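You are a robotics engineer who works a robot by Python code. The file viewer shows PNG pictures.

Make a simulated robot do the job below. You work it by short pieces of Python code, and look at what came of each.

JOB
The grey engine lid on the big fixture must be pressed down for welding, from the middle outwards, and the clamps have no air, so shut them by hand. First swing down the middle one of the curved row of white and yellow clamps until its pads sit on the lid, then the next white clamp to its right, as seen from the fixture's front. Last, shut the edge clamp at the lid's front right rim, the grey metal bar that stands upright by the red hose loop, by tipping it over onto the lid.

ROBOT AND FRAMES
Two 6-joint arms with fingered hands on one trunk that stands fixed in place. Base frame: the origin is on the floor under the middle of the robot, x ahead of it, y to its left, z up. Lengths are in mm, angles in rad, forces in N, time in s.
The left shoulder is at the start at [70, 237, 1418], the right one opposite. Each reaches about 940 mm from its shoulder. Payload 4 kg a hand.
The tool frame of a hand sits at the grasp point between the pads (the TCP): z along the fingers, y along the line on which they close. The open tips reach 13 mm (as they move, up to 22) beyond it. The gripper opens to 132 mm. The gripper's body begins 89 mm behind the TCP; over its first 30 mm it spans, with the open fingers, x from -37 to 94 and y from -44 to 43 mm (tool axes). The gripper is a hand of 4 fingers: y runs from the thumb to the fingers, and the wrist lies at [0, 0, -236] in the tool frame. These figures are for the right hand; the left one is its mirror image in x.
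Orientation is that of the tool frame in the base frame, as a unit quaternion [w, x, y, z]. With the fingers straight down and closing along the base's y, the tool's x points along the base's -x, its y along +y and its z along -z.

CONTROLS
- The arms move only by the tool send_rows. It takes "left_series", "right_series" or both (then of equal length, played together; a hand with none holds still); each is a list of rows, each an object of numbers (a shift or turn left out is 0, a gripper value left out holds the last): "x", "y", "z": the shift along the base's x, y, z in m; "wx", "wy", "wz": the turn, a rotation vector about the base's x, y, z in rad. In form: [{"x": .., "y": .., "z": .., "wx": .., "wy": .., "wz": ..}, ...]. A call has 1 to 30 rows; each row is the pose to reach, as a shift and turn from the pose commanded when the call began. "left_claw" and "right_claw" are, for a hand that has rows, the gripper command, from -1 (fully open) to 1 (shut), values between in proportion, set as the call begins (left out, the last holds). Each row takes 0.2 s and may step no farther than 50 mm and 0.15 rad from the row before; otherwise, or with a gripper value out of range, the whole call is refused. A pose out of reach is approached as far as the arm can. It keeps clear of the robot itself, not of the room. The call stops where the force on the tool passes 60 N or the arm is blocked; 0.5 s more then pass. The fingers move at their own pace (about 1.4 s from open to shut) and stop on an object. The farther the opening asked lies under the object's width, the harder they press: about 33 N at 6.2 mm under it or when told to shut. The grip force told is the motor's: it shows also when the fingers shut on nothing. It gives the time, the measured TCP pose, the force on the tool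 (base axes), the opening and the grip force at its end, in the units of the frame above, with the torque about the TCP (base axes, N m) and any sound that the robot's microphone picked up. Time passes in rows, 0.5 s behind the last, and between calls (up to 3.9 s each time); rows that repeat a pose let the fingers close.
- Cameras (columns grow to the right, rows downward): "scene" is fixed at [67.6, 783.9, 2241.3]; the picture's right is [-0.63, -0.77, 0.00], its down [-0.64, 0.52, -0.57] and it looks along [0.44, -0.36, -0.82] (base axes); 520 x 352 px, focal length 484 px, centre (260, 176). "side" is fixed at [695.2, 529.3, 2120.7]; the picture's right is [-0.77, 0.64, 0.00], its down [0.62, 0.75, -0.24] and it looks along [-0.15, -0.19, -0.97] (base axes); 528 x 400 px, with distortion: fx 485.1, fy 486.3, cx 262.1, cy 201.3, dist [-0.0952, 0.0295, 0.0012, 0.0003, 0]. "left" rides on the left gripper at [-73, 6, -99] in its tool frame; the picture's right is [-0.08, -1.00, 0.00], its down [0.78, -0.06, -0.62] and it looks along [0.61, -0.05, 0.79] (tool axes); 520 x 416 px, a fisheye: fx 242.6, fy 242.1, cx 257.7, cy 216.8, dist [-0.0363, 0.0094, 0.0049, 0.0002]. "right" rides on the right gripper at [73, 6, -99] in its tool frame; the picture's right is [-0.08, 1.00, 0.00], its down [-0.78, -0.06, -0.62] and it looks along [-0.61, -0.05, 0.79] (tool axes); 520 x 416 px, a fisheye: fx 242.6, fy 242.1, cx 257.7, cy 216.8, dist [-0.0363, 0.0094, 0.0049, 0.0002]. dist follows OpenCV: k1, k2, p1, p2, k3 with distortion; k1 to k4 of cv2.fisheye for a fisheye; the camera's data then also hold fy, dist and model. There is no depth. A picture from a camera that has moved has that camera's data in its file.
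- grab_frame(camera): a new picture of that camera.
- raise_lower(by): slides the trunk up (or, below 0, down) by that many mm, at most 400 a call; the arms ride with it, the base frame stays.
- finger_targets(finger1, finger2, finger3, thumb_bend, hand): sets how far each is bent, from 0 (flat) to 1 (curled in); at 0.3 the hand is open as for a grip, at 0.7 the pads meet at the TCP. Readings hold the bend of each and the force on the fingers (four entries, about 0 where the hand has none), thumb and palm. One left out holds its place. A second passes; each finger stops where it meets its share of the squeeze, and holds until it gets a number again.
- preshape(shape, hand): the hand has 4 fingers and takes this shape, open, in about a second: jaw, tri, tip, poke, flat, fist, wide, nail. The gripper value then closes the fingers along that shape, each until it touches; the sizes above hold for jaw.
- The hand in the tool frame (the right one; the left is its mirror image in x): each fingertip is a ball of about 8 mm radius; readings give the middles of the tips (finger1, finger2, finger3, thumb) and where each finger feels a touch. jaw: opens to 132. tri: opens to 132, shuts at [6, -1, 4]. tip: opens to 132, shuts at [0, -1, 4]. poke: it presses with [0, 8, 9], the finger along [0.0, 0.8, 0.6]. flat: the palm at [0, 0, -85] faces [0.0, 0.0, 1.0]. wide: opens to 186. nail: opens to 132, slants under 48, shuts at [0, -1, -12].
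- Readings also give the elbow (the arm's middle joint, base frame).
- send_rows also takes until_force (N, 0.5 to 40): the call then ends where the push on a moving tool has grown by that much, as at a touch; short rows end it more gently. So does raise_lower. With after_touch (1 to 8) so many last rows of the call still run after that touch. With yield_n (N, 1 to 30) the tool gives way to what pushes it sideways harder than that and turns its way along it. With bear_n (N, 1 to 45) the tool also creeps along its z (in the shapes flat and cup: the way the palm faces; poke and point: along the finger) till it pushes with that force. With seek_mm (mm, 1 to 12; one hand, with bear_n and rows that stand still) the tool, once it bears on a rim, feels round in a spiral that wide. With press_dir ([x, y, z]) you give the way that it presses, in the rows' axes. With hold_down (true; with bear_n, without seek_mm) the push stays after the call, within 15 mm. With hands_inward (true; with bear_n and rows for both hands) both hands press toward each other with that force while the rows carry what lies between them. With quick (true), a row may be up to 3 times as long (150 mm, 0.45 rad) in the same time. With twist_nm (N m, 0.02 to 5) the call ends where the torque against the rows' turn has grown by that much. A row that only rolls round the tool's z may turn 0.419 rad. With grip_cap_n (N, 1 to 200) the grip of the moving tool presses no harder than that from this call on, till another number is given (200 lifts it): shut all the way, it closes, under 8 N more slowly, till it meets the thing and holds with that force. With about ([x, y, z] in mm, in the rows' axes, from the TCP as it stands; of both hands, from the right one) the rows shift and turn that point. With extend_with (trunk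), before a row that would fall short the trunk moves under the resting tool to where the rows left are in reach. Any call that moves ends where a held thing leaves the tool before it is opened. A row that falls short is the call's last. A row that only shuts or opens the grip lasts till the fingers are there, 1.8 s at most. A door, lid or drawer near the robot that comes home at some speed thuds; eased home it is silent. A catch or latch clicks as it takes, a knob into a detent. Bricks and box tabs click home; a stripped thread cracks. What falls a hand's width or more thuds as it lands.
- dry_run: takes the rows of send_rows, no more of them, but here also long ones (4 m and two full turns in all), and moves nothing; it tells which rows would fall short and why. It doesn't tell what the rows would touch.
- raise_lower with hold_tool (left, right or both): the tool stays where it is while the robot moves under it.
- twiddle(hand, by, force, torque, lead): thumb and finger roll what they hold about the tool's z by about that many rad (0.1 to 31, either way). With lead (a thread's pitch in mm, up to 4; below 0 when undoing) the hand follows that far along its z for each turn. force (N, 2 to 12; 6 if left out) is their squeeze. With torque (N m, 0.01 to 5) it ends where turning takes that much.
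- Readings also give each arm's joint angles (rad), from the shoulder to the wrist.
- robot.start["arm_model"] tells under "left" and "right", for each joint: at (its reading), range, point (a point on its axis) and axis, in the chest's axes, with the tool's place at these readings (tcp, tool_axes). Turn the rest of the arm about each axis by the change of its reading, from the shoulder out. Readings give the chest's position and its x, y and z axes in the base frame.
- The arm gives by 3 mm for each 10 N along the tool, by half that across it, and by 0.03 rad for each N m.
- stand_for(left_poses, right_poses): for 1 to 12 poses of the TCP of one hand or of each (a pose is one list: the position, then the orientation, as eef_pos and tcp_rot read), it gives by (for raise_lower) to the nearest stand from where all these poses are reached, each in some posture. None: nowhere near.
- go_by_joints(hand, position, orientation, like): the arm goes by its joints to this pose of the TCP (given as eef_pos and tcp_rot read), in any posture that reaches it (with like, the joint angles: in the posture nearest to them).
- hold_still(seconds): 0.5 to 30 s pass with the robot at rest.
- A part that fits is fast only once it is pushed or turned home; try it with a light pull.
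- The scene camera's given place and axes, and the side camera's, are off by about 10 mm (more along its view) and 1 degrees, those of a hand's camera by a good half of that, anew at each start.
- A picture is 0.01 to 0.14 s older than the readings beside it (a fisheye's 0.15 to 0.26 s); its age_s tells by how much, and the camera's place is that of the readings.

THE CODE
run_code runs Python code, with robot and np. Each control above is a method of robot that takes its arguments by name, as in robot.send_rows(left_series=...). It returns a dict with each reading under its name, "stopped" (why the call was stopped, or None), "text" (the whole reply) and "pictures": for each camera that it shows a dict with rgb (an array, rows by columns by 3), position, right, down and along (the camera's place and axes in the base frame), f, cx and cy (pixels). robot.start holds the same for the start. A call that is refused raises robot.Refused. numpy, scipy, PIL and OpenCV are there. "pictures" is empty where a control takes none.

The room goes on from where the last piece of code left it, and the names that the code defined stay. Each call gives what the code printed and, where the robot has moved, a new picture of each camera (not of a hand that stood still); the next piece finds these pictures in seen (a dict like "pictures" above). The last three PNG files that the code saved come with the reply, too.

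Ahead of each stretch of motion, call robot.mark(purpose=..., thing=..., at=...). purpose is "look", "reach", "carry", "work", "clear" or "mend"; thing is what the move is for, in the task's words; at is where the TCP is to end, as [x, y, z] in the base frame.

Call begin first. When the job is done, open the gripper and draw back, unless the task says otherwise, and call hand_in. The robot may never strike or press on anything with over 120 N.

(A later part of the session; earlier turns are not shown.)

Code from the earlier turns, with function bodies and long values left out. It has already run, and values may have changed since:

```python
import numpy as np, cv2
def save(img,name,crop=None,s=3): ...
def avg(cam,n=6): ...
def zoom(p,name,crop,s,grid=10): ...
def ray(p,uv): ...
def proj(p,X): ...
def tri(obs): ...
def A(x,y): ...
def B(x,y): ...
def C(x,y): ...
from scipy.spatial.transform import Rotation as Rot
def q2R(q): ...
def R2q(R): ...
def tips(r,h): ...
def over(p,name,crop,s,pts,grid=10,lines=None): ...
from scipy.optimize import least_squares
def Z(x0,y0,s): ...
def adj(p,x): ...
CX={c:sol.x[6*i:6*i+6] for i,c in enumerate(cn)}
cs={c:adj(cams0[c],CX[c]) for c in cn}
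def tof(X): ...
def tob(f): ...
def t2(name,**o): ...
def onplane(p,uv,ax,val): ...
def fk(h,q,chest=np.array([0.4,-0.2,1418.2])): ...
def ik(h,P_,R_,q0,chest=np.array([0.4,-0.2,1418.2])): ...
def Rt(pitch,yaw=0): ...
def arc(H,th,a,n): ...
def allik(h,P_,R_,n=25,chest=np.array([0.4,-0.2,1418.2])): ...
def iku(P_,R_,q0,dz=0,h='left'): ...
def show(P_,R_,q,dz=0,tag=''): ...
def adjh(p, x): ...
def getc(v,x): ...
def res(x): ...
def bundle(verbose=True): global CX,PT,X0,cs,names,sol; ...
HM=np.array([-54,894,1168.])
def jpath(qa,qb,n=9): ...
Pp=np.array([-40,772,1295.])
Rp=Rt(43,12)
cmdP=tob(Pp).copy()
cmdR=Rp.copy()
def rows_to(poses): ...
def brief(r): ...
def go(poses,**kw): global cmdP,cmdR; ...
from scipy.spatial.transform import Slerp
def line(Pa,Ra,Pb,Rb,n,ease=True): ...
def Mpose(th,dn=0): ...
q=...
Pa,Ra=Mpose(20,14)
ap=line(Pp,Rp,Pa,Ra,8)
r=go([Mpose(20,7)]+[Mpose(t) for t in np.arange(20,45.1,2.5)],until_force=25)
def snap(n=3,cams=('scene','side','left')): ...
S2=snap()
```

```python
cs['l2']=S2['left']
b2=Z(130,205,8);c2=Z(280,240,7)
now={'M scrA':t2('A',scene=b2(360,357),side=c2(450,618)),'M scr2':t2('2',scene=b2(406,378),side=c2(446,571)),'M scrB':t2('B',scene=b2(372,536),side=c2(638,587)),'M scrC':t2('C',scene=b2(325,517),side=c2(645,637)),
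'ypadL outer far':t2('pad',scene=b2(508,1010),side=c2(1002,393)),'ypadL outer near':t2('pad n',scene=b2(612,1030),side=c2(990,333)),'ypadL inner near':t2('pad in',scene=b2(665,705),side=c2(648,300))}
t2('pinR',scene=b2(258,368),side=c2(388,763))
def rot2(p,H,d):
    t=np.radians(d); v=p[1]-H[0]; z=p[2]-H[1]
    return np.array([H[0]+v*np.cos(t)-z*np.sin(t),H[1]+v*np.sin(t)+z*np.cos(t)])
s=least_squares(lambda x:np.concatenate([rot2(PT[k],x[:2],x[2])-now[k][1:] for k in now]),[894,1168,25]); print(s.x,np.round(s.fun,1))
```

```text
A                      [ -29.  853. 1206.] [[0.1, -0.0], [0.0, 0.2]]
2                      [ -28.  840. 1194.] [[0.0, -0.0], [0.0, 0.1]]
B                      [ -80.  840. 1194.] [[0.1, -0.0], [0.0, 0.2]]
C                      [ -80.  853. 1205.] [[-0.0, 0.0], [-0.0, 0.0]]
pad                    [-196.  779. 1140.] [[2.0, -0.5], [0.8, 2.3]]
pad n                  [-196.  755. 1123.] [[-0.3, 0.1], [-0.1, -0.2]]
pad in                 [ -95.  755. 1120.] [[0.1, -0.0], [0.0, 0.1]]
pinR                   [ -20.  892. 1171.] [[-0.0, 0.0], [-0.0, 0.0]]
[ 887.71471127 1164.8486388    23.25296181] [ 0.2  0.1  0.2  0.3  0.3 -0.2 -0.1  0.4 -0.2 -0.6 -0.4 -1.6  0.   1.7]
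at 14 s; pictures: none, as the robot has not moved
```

```python
HM=np.array([-54,892,1167.])
robot.mark(purpose='work',thing='middle clamp',at=tob(Mpose(92)[0]).tolist())
r=go([Mpose(t) for t in np.arange(47.5,100.1,2.5)],until_force=15)
print(r['text'])
```

```text
t 15.1 stopped stopped in row 2 (left hand): the held thing left the tool; the commanded pose is now the measured one tcp [ -20.   770.3 1150. ] pitch 41.3 yaw 7.5 F [-0.1 -3.3 -4.5] ff [0.0, 0.0, 0.0, 0.0, 5.9, 0.0] q [0.047, 0.948, 0.0, 2.07, 0.204, -1.618, 1.169]
   tips [[-23.4, -2.0, 2.3], [-0.7, -2.4, 1.4], [23.2, -2.1, 2.4], [-0.1, -30.4, 3.4]] chest [0.7, 0.4, 1419.7]
    ["left joints allow a turn about the tool's z of: [4.189, -1.745]", 'stopped in row 2 (left hand): the held thing left the tool; the commanded pose is now the measured one']
t: 15.1
left_eef_pos: [530.5, 558.8, 1150.0]
left_tcp_rot: [0.132, 0.295, 0.862, 0.391]
left_force: [-2.4, -2.3, -4.5]
left_ft_torque: [0.0, 0.13, -0.03]
left_grip_width: 17.7
left_grasp_force: 15.7
left_shape: jaw
left_bend: [0.75, 0.75, 0.75, 0.56]
left_finger forces: [0.0, 0.0, 0.0, 0.0, 5.9, 0.0]
left_fingertips: [[-23.4, -2.0, 2.3], [-0.7, -2.4, 1.4], [23.2, -2.1, 2.4], [-0.1, -30.4, 3.4]]
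left_touch: [-, -, -, [-6.1, -32.9, 12.5]]
left_joint angles: [0.047, 0.948, 0.0, 2.07, 0.204, -1.618, 1.169]
left_elbow: [115.1, 527.7, 1210.8]
right_eef_pos: [699.4, -236.4, 1110.2]
right_tcp_rot: [0.0, 0.0, 1.0, 0.0]
right_force: [0.1, 0.0, -0.1]
right_ft_torque: [0.01, -0.02, -0.06]
right_grip_width: 131.9
right_grasp_force: 0.1
right_shape: jaw
right_bend: [0.3, 0.3, 0.3, 0.3]
right_finger forces: [0.0, 0.0, 0.0, 0.0, 0.1, 0.1]
right_fingertips: [[23.6, 74.0, 5.2], [0.1, 73.9, 4.8], [-23.2, 73.4, 4.6], [-0.3, -75.2, 4.2]]
right_joint angles: [0.932, 0.0, 0.0, 1.075, 0.0, -2.009, -1.571]
right_elbow: [374.9, -237.4, 1229.8]
left joints allow a turn about the tool's z of: [4.189, -1.745]
trunk travel left (down, up): [-902.0, 38.0]
chest position: [0.7, 0.4, 1419.7]
chest axes: [[1.0, 0.0002, -0.0004], [-0.0002, 1.0, -0.0002], [0.0004, 0.0002, 1.0]]
stopped in row 2 (left hand): the held thing left the tool; the commanded pose is now the measured one
at 15 s; pictures: scene, left, side
```

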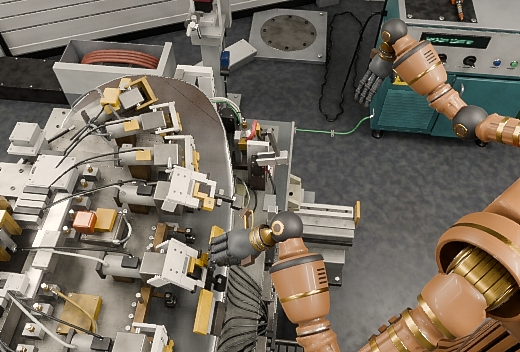

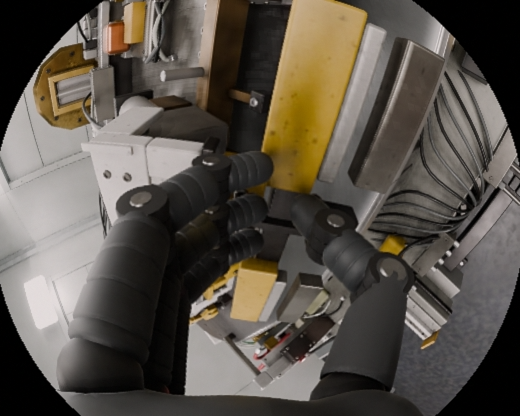

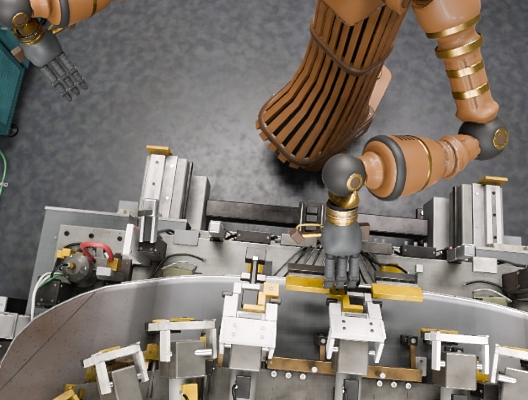

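```python
robot.mark(purpose='work',thing='middle clamp',at=tob(Mpose(92)[0]).tolist())
r=go([Mpose(t) for t in np.arange(50,100.1,2.5)],until_force=15)
print(r['left_touch'])
```

```text
t 20.9 stopped stopped in row 21 (left hand): the force on the tool changed by as much as was asked; the commanded pose now lies on the row's line, as far along as the tool got tcp [ -19.2  821.7 1062.2] pitch 22.3 yaw 3.1 F [-0.8 -9.6 -0.1] ff [0.8, 0.0, 0.0, 0.1, 0.1, 0.0] q [-0.073, 0.675, 0.0, 1.799, -0.384, -1.082, 1.223]
   tips [[-22.8, 0.9, 4.1], [-0.4, -0.6, 3.4], [23.2, 3.1, 4.9], [-0.4, -11.7, 4.8]] chest [-2.2, -2.0, 1420.1]
    ["left joints allow a turn about the tool's z of: [4.189, -1.745]", 'heard: click', "stopped in row 21 (left hand): the force on the tool changed by as much as was asked; the commanded pose now lies on the row's line, as far along as the tool got"]
[[-26.8, 1.6, 11.4], None, None, None]
at 21 s; pictures: scene, left, side
```

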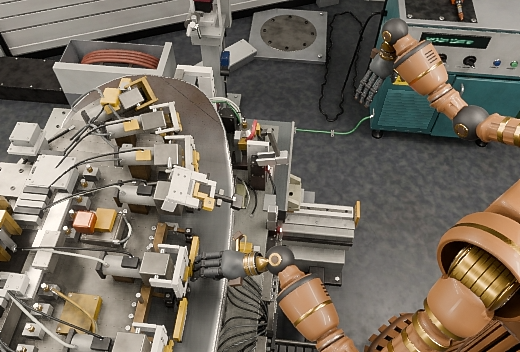

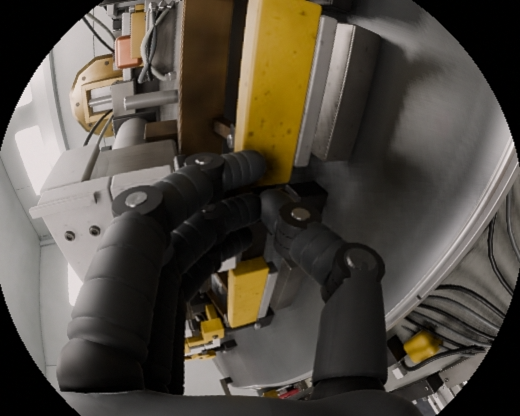

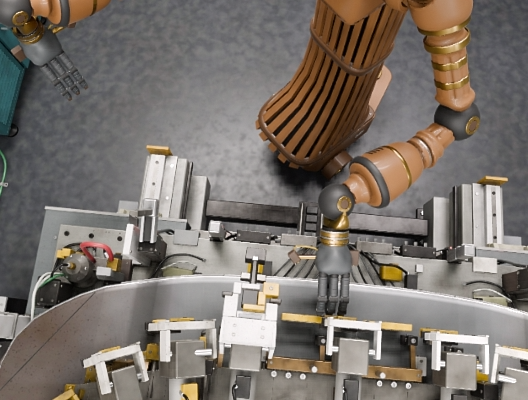

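```python
S3=snap()
def model(H,d,keys): return tob(np.array([np.r_[PT[k][0],rot2(PT[k],H,d)] for k in keys]))
keys=['M scrA','M scr2','M scrB','M scrC','ypadL outer far','ypadL outer near','ypadR outer near','gpadL outer near','gpadR outer near','M tip near L']
Xm=model((890,1166),69,keys)
over(S3['left'],'a.png',(30,0,430,340),3,Xm)
over(S3['scene'],'b.png',(130,205,260,352),7,Xm)
over(S3['side'],'c.png',(270,280,500,400),6,Xm)
```

```text
at 21 s; pictures: a.png, b.png, c.png
```

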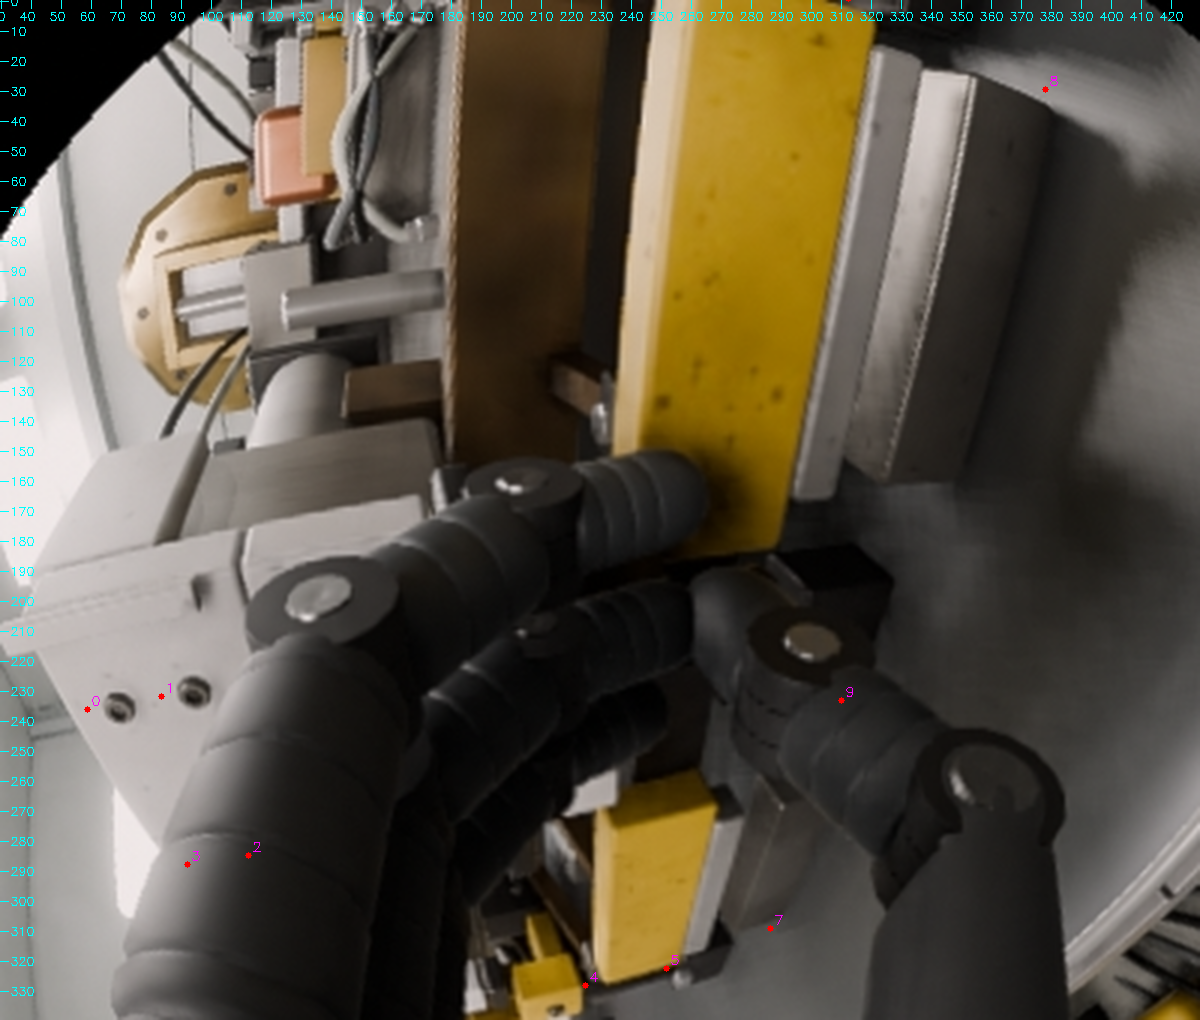

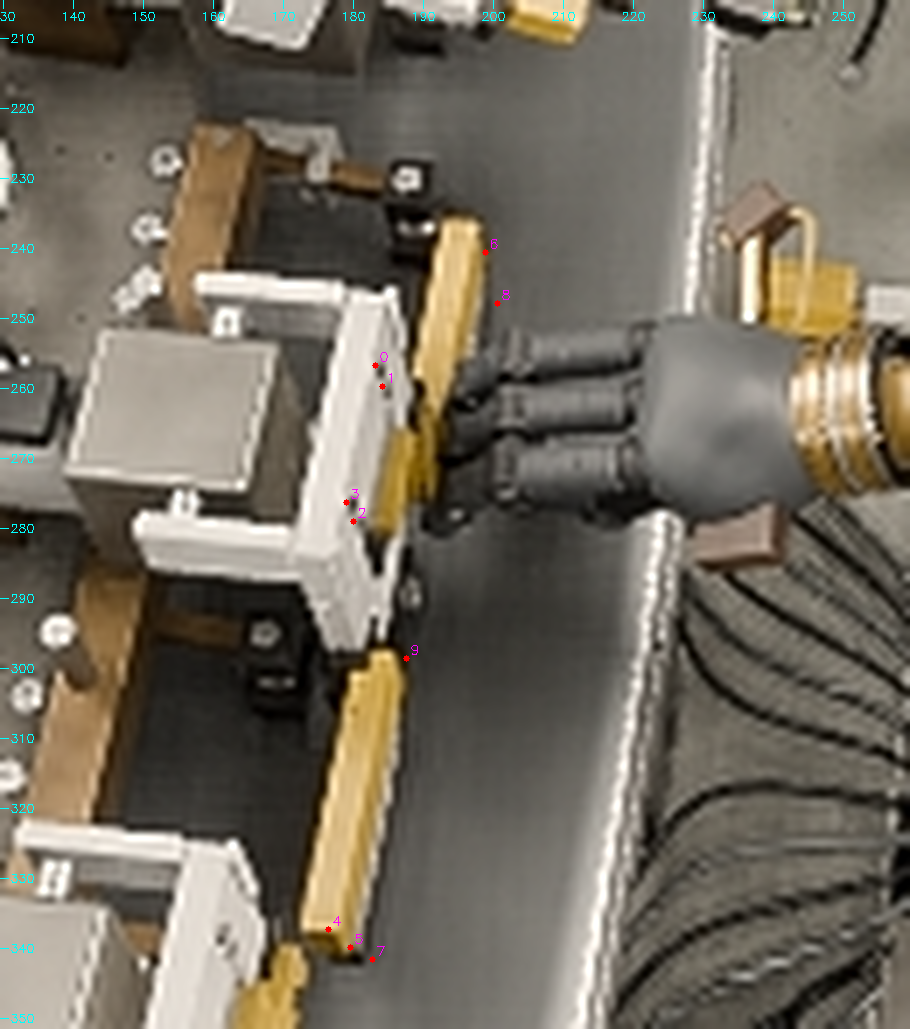

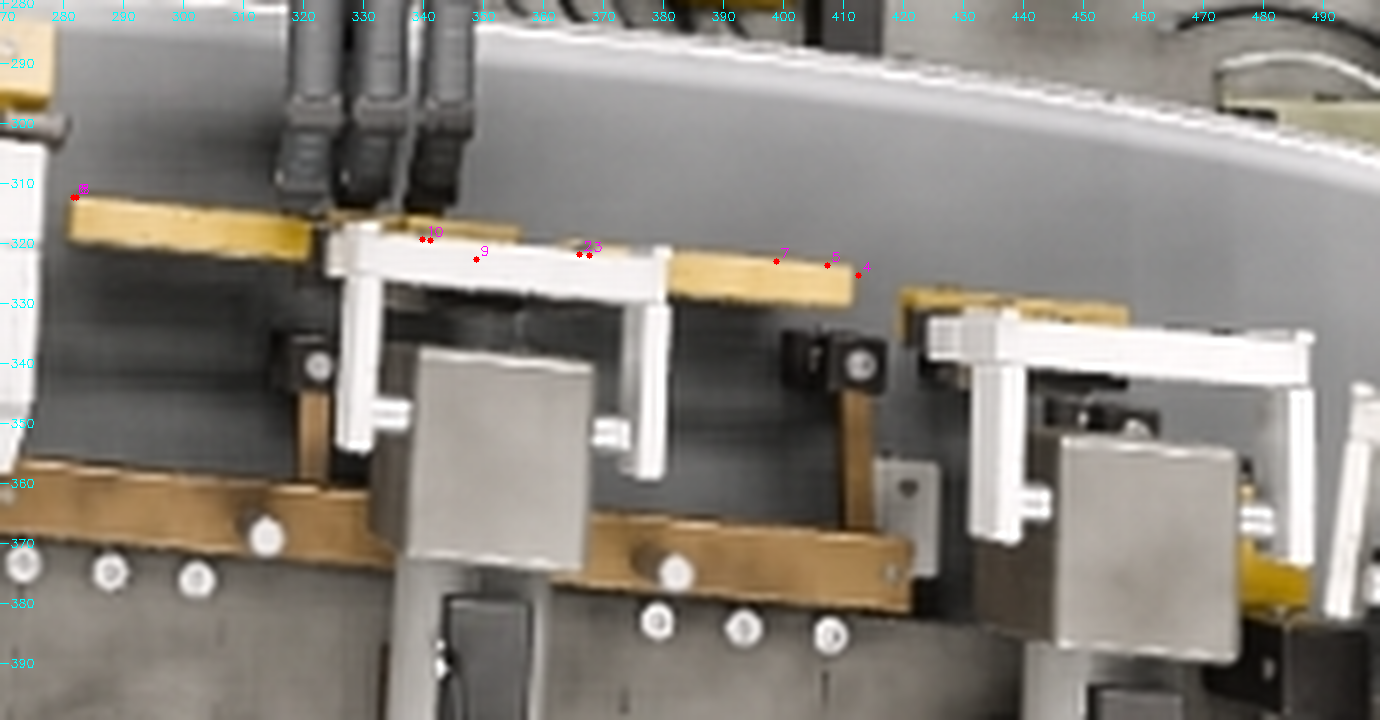

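```python
HR=np.array([148,903,1180.])
def Rpose(th,dn=0):
    s=(th-20)/70
    P_=arc(HR,th,89+8*s,77-4*s+dn);P_[0]=115
    return P_,Rt(50-25*s,0)
from scipy.interpolate import PchipInterpolator,CubicSpline
def spline(wps,n):
    # wps: (u,v,z,pitch,yaw)
    w=np.array(wps,float); d=np.r_[0,np.cumsum(np.linalg.norm(np.diff(w[:,:3],axis=0),axis=1))]
    f=CubicSpline(d,w,bc_type='natural'); out=[]
    for i in range(1,n+1):
        s=i/n; s=0.45*s+0.55*(3*s*s-2*s**3); x=f(s*d[-1]); out.append((x[:3],Rt(x[3],x[4])))
    return out
def cur():
    z=tof(cmdR[:,2]); return list(tof(cmdP))+[np.degrees(np.arcsin(-z[2])),np.degrees(np.arctan2(-z[0],z[1]))]
Pa,Ra=Rpose(20,14)
path=spline([cur(),(-19,785,1085,25,4),(-15,765,1170,34,5),(10,765,1245,42,4),(70,772,1270,47,2),(108,783,1256,50,0),list(Pa)+[50,0]],16)
q=np.array(r['left_joint angles'])
for P_,R_ in path:
    q=show(P_,R_,q,tag='cam '+str(np.round(tof(tob(P_)+R_@[-94,0,-95]))))
for th in (20,35,50,70,90,104): q=show(*Rpose(th),q)
print(robot.dry_run(left_series=rows_to(path+[Rpose(t) for t in range(20,105,7)]))['text'])
```

```text
cam [  80.  729. 1105.] [ -19.  811. 1068.] [-0.09  0.69  0.    1.85 -0.36 -1.13  1.22] 0.0 elbow [-276.  382. 1141.]
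cam [  80.  716. 1114.] [ -19.  797. 1075.] [-0.12  0.71  0.    1.91 -0.33 -1.19  1.21] 0.0 elbow [-283.  382. 1145.]
cam [  81.  704. 1127.] [ -19.  783. 1087.] [-0.13  0.74  0.    1.98 -0.29 -1.26  1.21] 0.0 elbow [-290.  385. 1151.]
cam [  82.  696. 1148.] [ -19.  773. 1104.] [-0.13  0.78  0.    2.04 -0.22 -1.34  1.21] 0.0 elbow [-297.  395. 1163.]
cam [  83.  693. 1174.] [ -18.  767. 1127.] [-0.1   0.85  0.    2.09 -0.11 -1.44  1.21] 0.0 elbow [-303.  413. 1181.]
cam [  84.  694. 1205.] [ -16.  765. 1154.] [-0.05  0.93  0.    2.13  0.02 -1.53  1.21] 0.0 elbow [-306.  435. 1203.]
cam [  87.  696. 1238.] [ -13.  765. 1183.] [ 0.03  1.    0.    2.15  0.16 -1.61  1.2 ] 0.0 elbow [-305.  455. 1225.]
cam [  92.  698. 1270.] [  -8.  765. 1211.] [ 0.13  1.02  0.    2.15  0.27 -1.69  1.15] 0.0 elbow [-294.  471. 1235.]
cam [ 102.  700. 1297.] [   3.  765. 1235.] [ 0.25  0.96  0.    2.13  0.3  -1.78  1.05] 0.0 elbow [-268.  482. 1228.]
cam [ 118.  702. 1319.] [  20.  766. 1254.] [ 0.38  0.85  0.    2.09  0.26 -1.89  0.92] 0.0 elbow [-224.  490. 1210.]
cam [ 140.  706. 1333.] [  42.  768. 1265.] [ 0.5   0.71  0.    2.04  0.17 -1.96  0.79] 0.0 elbow [-173.  494. 1196.]
cam [ 163.  710. 1339.] [  67.  771. 1270.] [ 0.58  0.6   0.    1.98  0.08 -1.99  0.69] 0.0 elbow [-128.  494. 1189.]
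cam [ 185.  715. 1339.] [  90.  777. 1268.] [ 0.64  0.52  0.    1.91  0.03 -1.99  0.63] 0.0 elbow [ -95.  492. 1188.]
cam [ 200.  721. 1332.] [ 105.  782. 1259.] [ 0.66  0.48  0.    1.86 -0.   -1.97  0.6 ] 0.0 elbow [ -78.  489. 1186.]
cam [ 206.  725. 1319.] [ 112.  786. 1247.] [ 0.65  0.46  0.    1.83 -0.02 -1.94  0.6 ] 0.0 elbow [ -74.  484. 1182.]
cam [ 209.  727. 1308.] [ 115.  788. 1235.] [ 0.63  0.45  0.    1.82 -0.03 -1.91  0.6 ] 0.0 elbow [ -74.  479. 1177.]
 [ 115.  793. 1222.] [ 0.61  0.45  0.    1.8  -0.02 -1.87  0.61] 0.0 elbow [ -79.  476. 1173.]
 [ 115.  785. 1190.] [ 0.48  0.42  0.    1.87 -0.11 -1.75  0.65] 0.0 elbow [ -94.  448. 1144.]
 [ 115.  786. 1158.] [ 0.37  0.39  0.    1.88 -0.21 -1.59  0.69] 0.0 elbow [-108.  419. 1122.]
 [ 115.  801. 1116.] [ 0.28  0.35  0.    1.81 -0.34 -1.35  0.77] 0.0 elbow [-119.  391. 1104.]
 [ 115.  830. 1083.] [ 0.25  0.33  0.    1.66 -0.49 -1.11  0.88] 0.0 elbow [-120.  380. 1098.]
 [ 115.  857. 1067.] [ 0.27  0.33  0.    1.52 -0.61 -0.95  0.99] 0.0 elbow [-114.  384. 1100.]
every row is in reach
left fingertips at the last pose, as now bent (base frame): [[709.0, 514.0, 1066.0], [692.0, 529.0, 1065.0], [677.0, 548.0, 1067.0], [690.0, 528.0, 1053.0]]
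at 21 s; pictures: scene, side
```

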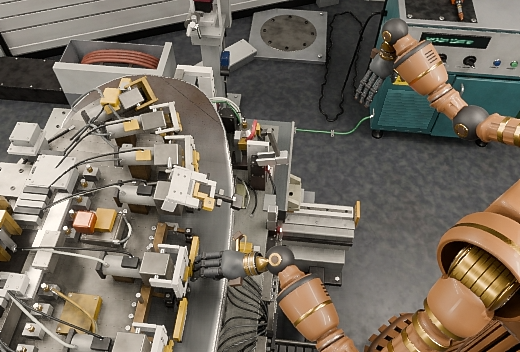

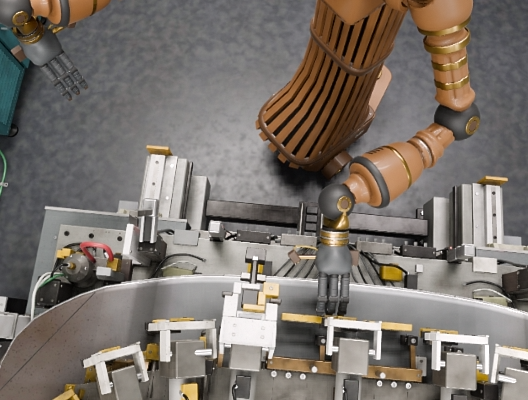

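```python
path=spline([cur(),(-19,785,1085,25,4),(-15,765,1170,33,5),(10,765,1245,40,4),(70,772,1268,44,2),(108,783,1255,48,0),list(Pa)+[50,0]],16)
robot.mark(purpose='reach',thing='next white clamp to the right',at=tob(Pa).tolist())
r=go(path)
S4=snap()
Xr=tob(np.array([PT['R yscrew'],PT['R scr'],PT['R scr2'],PT['R scr3'],PT['R scr4'],PT['R white tip']]))
over(S4['left'],'a.png',(100,20,480,340),3,Xr)
over(S4['scene'],'b.png',(130,150,270,352),6,Xm)
```

```text
t 25.3 stopped None tcp [ 113.3  792.9 1233.2] pitch 49.6 yaw 0.3 F [ 0.3 -1.3 -0.3] ff [0.1, 0.0, 0.0, 0.1, 0.0, 0.0] q [0.627, 0.452, 0.0, 1.812, -0.03, -1.888, 0.604]
   tips [[-22.8, 0.0, 3.3], [0.8, 10.4, 8.5], [22.5, -0.2, 3.0], [-0.4, -1.6, 1.2]] chest [1.1, 0.3, 1419.8]
    ["left joints allow a turn about the tool's z of: [3.491, -2.269]"]
at 27 s; pictures: scene, left, side, a.png, b.png
```

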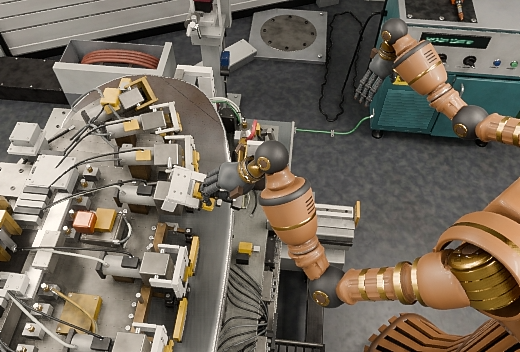

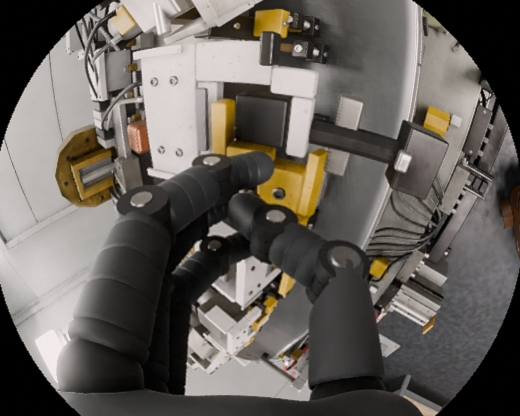

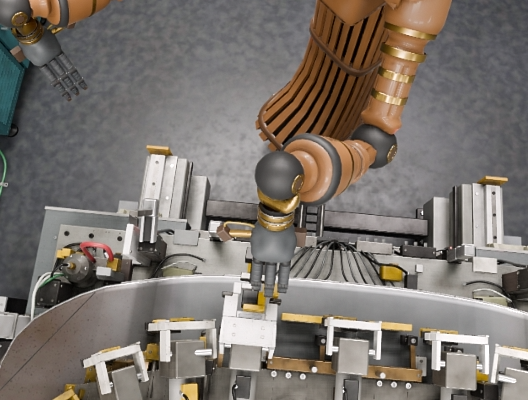

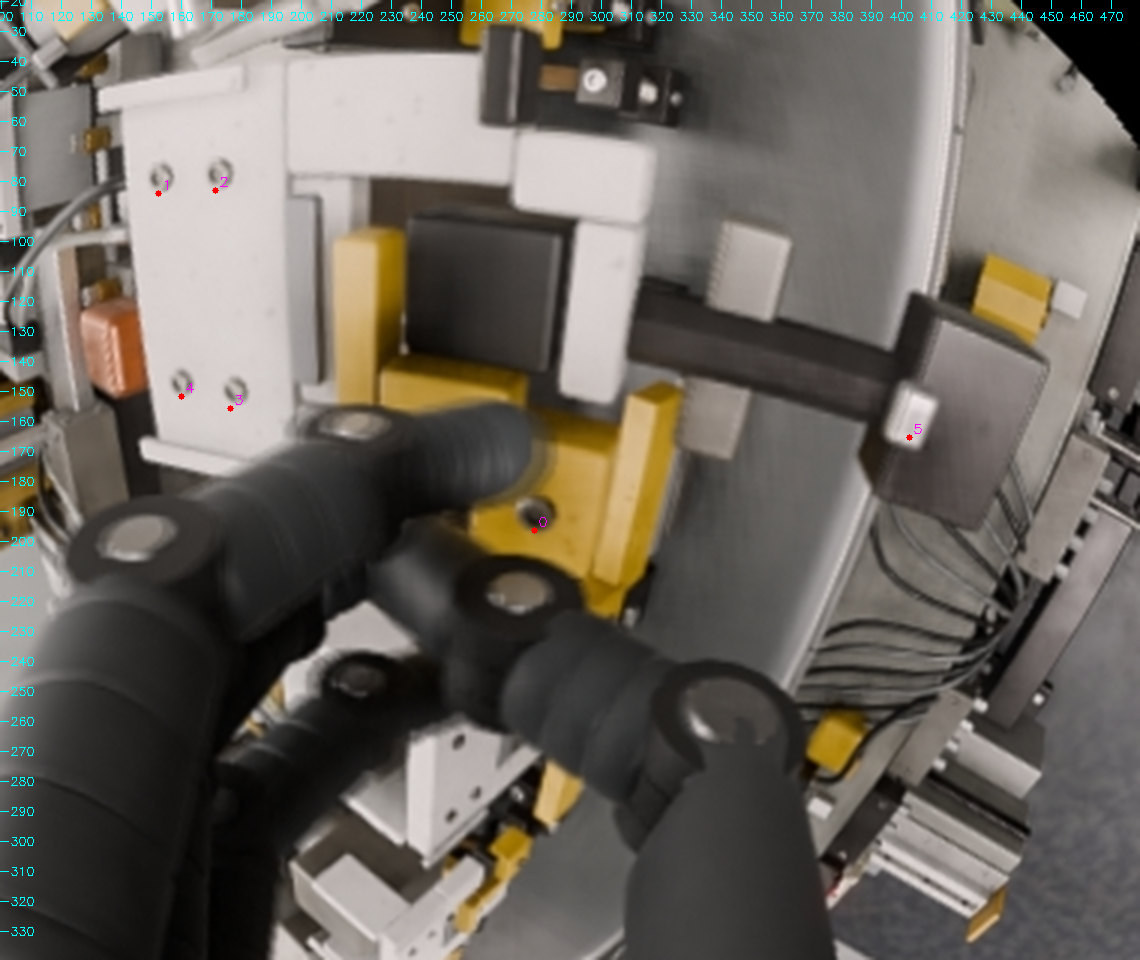

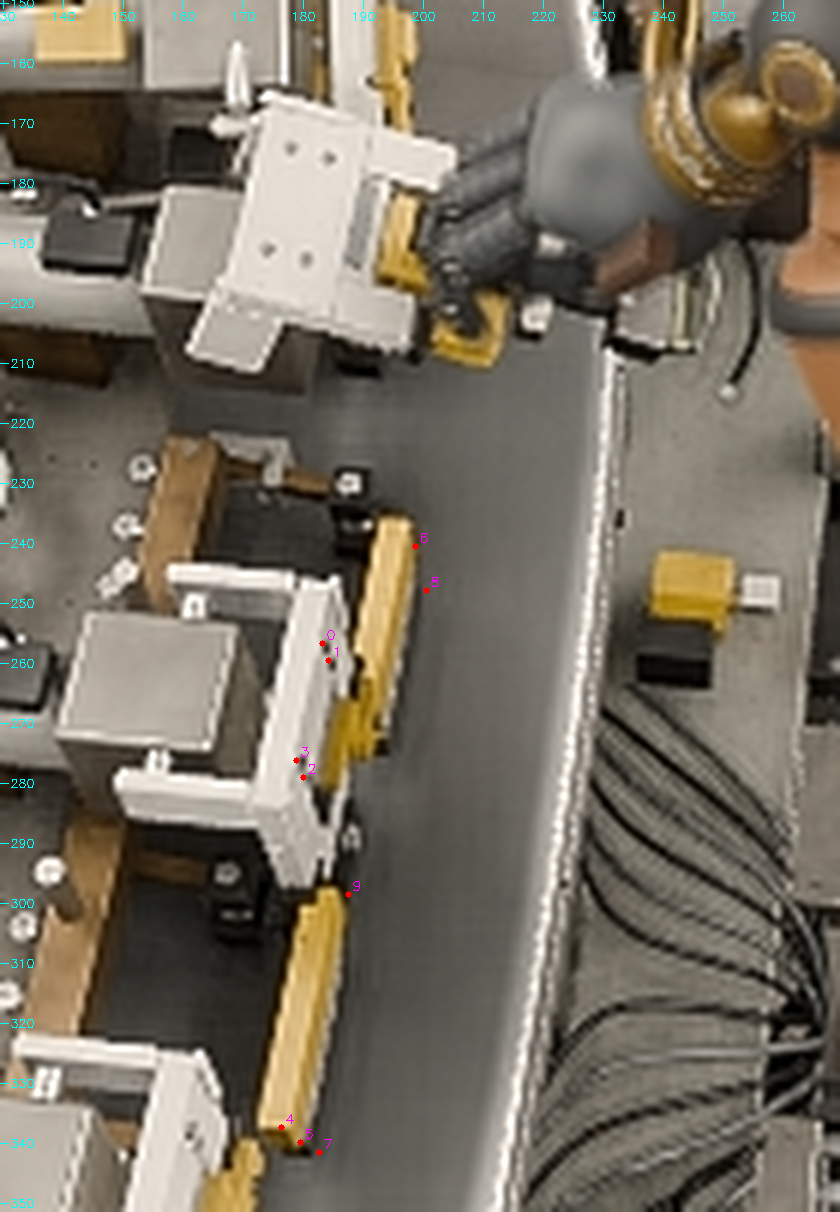

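```python
def Rpose(th,dn=0):
    s=(th-20)/70
    P_=arc(HR,th,89+11*s,78-2*s+dn);P_[0]=117
    return P_,Rt(50-25*s,0)
robot.mark(purpose='work',thing='next white clamp to the right',at=tob(Rpose(93)[0]).tolist())
r=go([Rpose(20,9),Rpose(20,4)]+[Rpose(t) for t in np.arange(20,101.1,3)],until_force=15,left_claw=0.9)
print(r['left_touch'])
```

```text
t 35.3 stopped stopped in row 29 (left hand): the force on the tool changed by as much as was asked; the commanded pose now lies on the row's line, as far along as the tool got tcp [ 116.3  827.2 1076.4] pitch 23.3 yaw 0.2 F [ 0.5 -9.4 -2.3] ff [2.1, 7.4, 0.1, 0.0, 0.1, 0.0] q [0.236, 0.314, 0.0, 1.642, -0.545, -1.065, 0.911]
   tips [[-22.9, 9.9, 5.1], [-0.2, 6.4, 3.8], [22.6, 11.0, 5.9], [0.4, -12.1, 3.3]] chest [-0.5, -2.0, 1420.3]
    ["left joints allow a turn about the tool's z of: [3.84, -2.094]", 'heard: click', "stopped in row 29 (left hand): the force on the tool changed by as much as was asked; the commanded pose now lies on the row's line, as far along as the tool got"]
[[-23.4, 17.7, 7.8], [0.2, 8.4, 11.3], None, None]
at 35 s; pictures: scene, left, side
```

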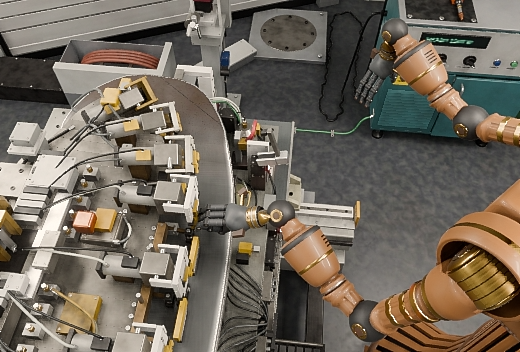

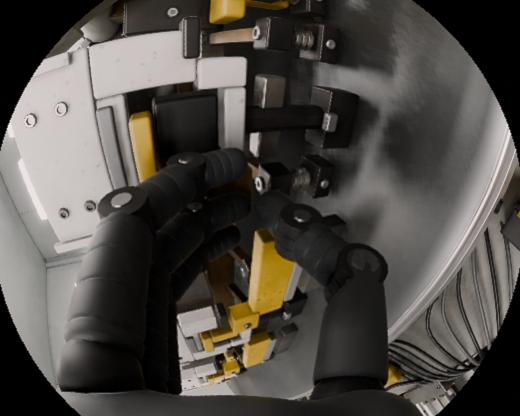

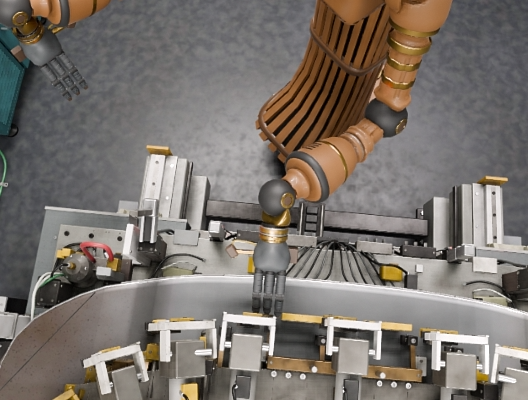

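```python
S5=snap(5)
zoom(S5['left'],'a.png',(170,0,420,260),4)
cs['sc5']=S5['scene'];cs['sd5']=S5['side']
zoom(S5['scene'],'b.png',(235,120,300,195),16,5)
zoom(S5['side'],'c.png',(115,190,180,270),16,5)
```

```text
at 35 s; pictures: a.png, b.png, c.png
```

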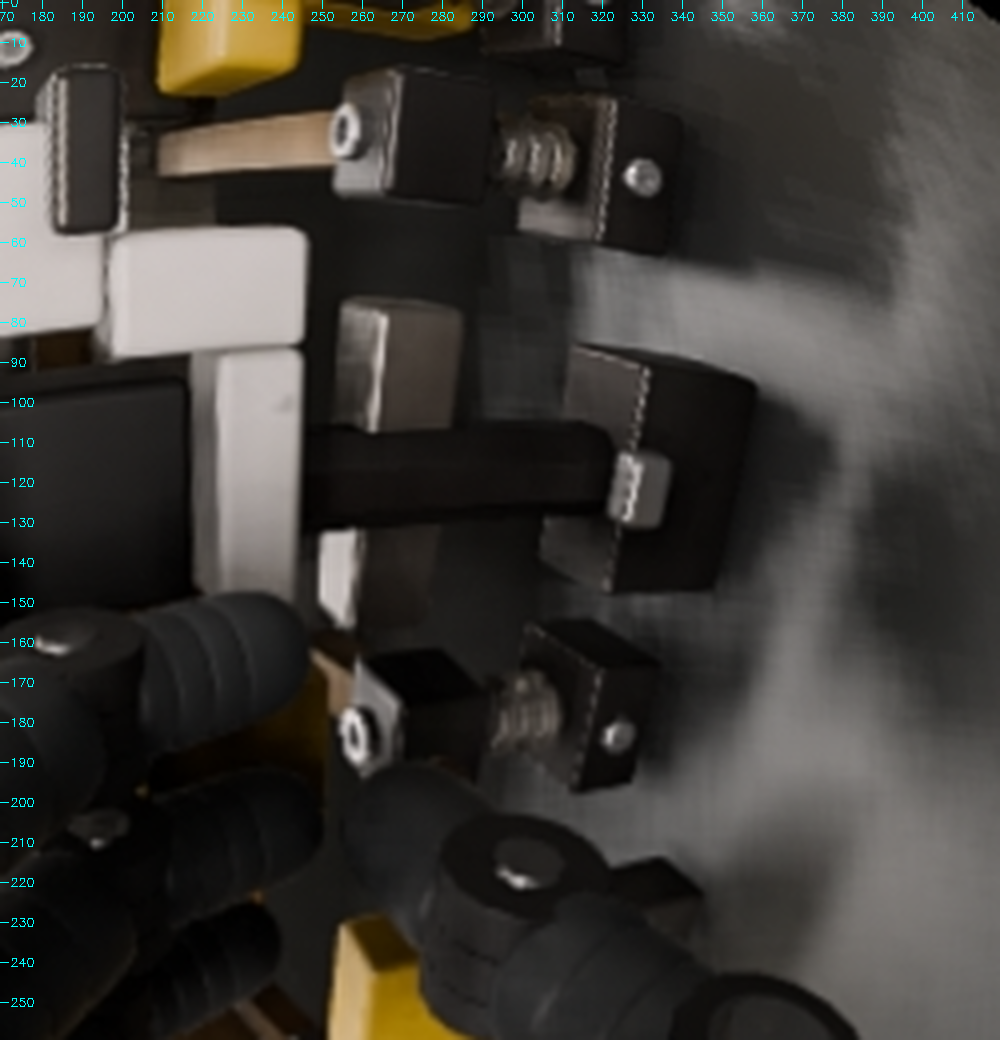

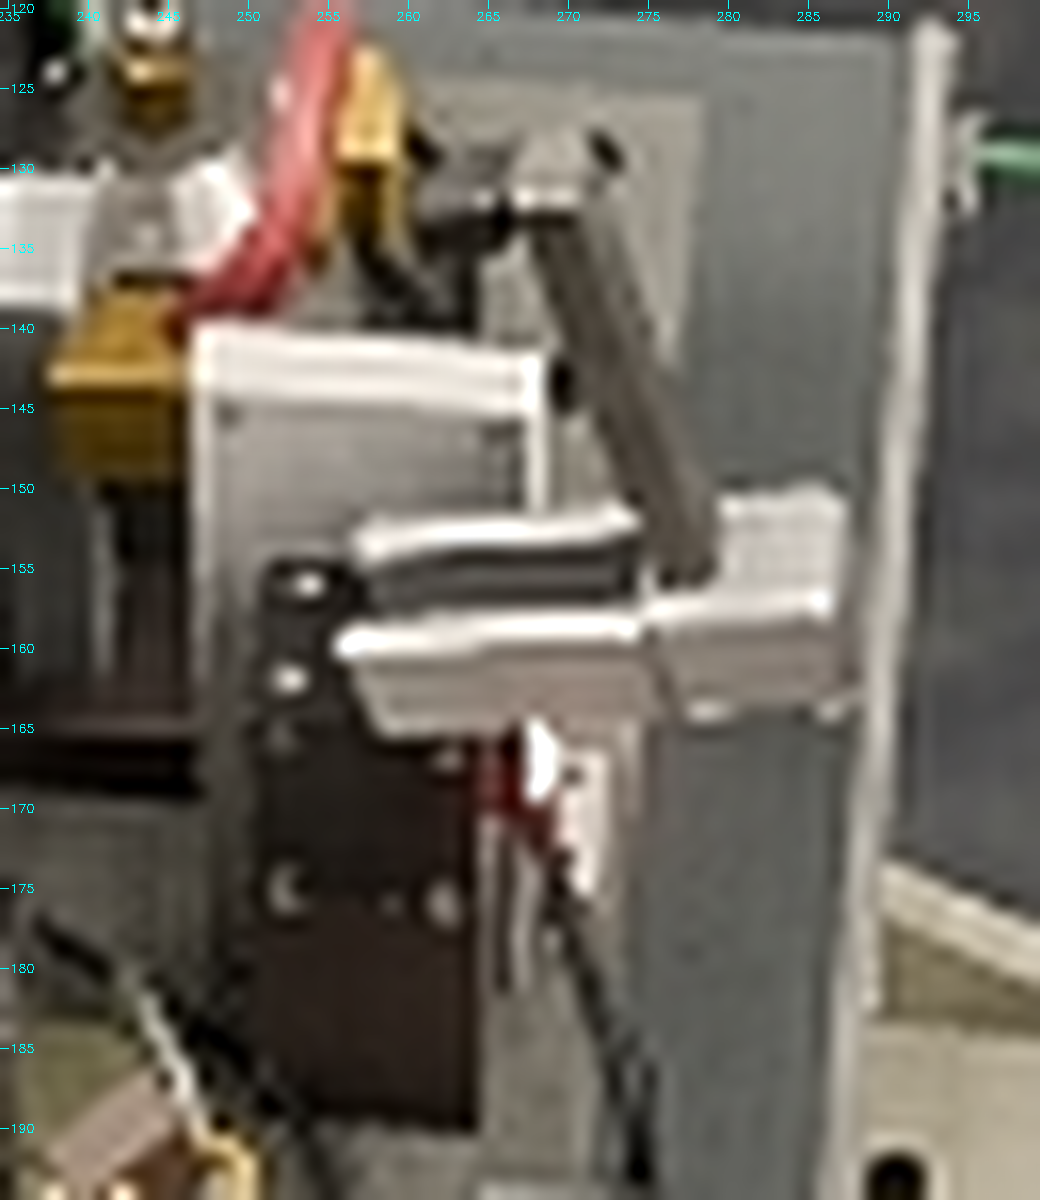

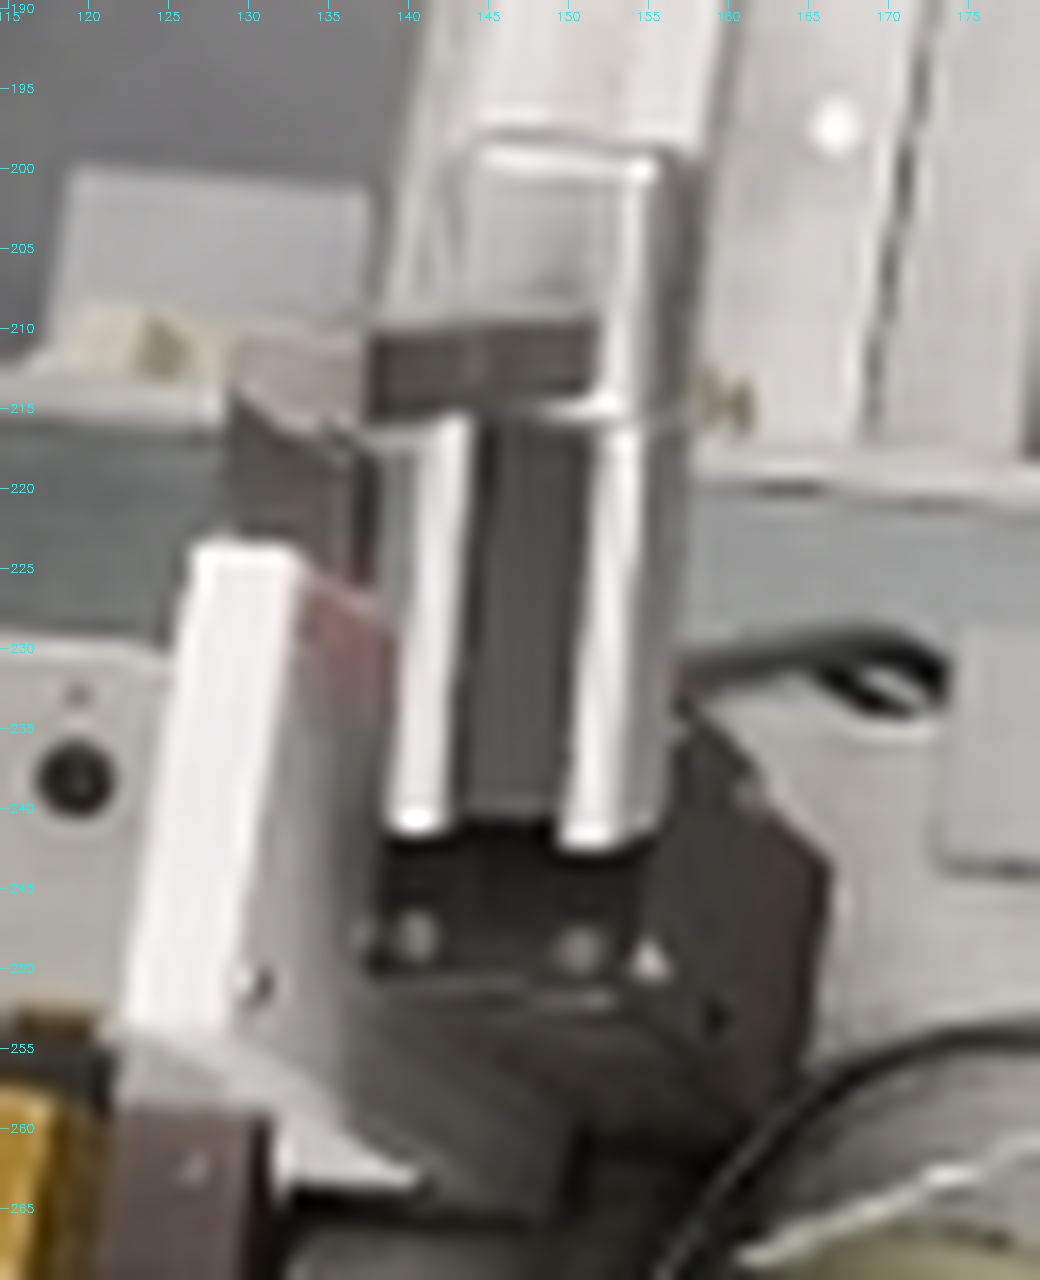

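```python
e1=Z(235,120,16);e2=Z(115,190,16)
EP={}
for n,a,b in [('forkL end',(340,645),(590,838)),('forkR end',(362,545),(415,822)),('junction L',(645,620),(625,425)),('block front L',(825,602),(648,168)),('block front R',(828,495),(470,150)),
 ('bar base in L',(660,585),(595,410)),('bar base out L',(715,580),(597,322)),('bar top in L',(515,203),(368,420)),('bar top out L',(578,200),(368,332)),('bar top out R',(583,133),(240,320)),('pad end L',(420,215),(355,565)),
 ('housing screw R',(310,583),(415,937)),('housing screw L',(290,680),(580,948)),('forkL bottom end',(385,738),(655,830))]:
    EP[n]=t2(n,sc5=e1(*a),sd5=e2(*b))
XE=tob(np.array(list(EP.values())))
over(cs['right'],'a.png',(420,120,520,300),6,XE)
over(cs['left'],'b.png',(0,150,140,260),8,XE)
```

```text
forkL end              [ 396.  702. 1022.] [[0.2, -0.1], [0.1, 0.4]]
forkR end              [ 423.  701. 1019.] [[0.0, -0.0], [0.0, 0.1]]
junction L             [ 397.  642. 1036.] [[-0.2, 0.1], [-0.1, -0.2]]
block front L          [ 396.  607. 1048.] [[-0.2, 0.1], [-0.1, -0.2]]
block front R          [ 422.  608. 1050.] [[0.0, -0.0], [0.0, 0.1]]
bar base in L          [ 400.  641. 1043.] [[-0.5, 0.2], [-0.2, -0.7]]
bar base out L         [ 401.  630. 1046.] [[-0.3, 0.1], [-0.1, -0.3]]
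bar top in L           [ 398.  671. 1160.] [[-0.1, 0.0], [-0.0, -0.1]]
bar top out L          [ 400.  659. 1160.] [[-0.1, 0.0], [-0.0, -0.1]]
bar top out R          [ 417.  659. 1159.] [[0.0, -0.0], [0.0, 0.1]]
pad end L              [ 399.  688. 1153.] [[-0.1, 0.0], [-0.0, -0.1]]
housing screw R        [426. 713. 999.] [[-0.4, 0.2], [-0.2, -0.5]]
housing screw L        [ 401.  714. 1000.] [[-0.1, 0.0], [-0.0, -0.1]]
forkL bottom end       [394. 694. 992.] [[-0.2, 0.1], [-0.1, -0.2]]
at 35 s; pictures: a.png, b.png
```

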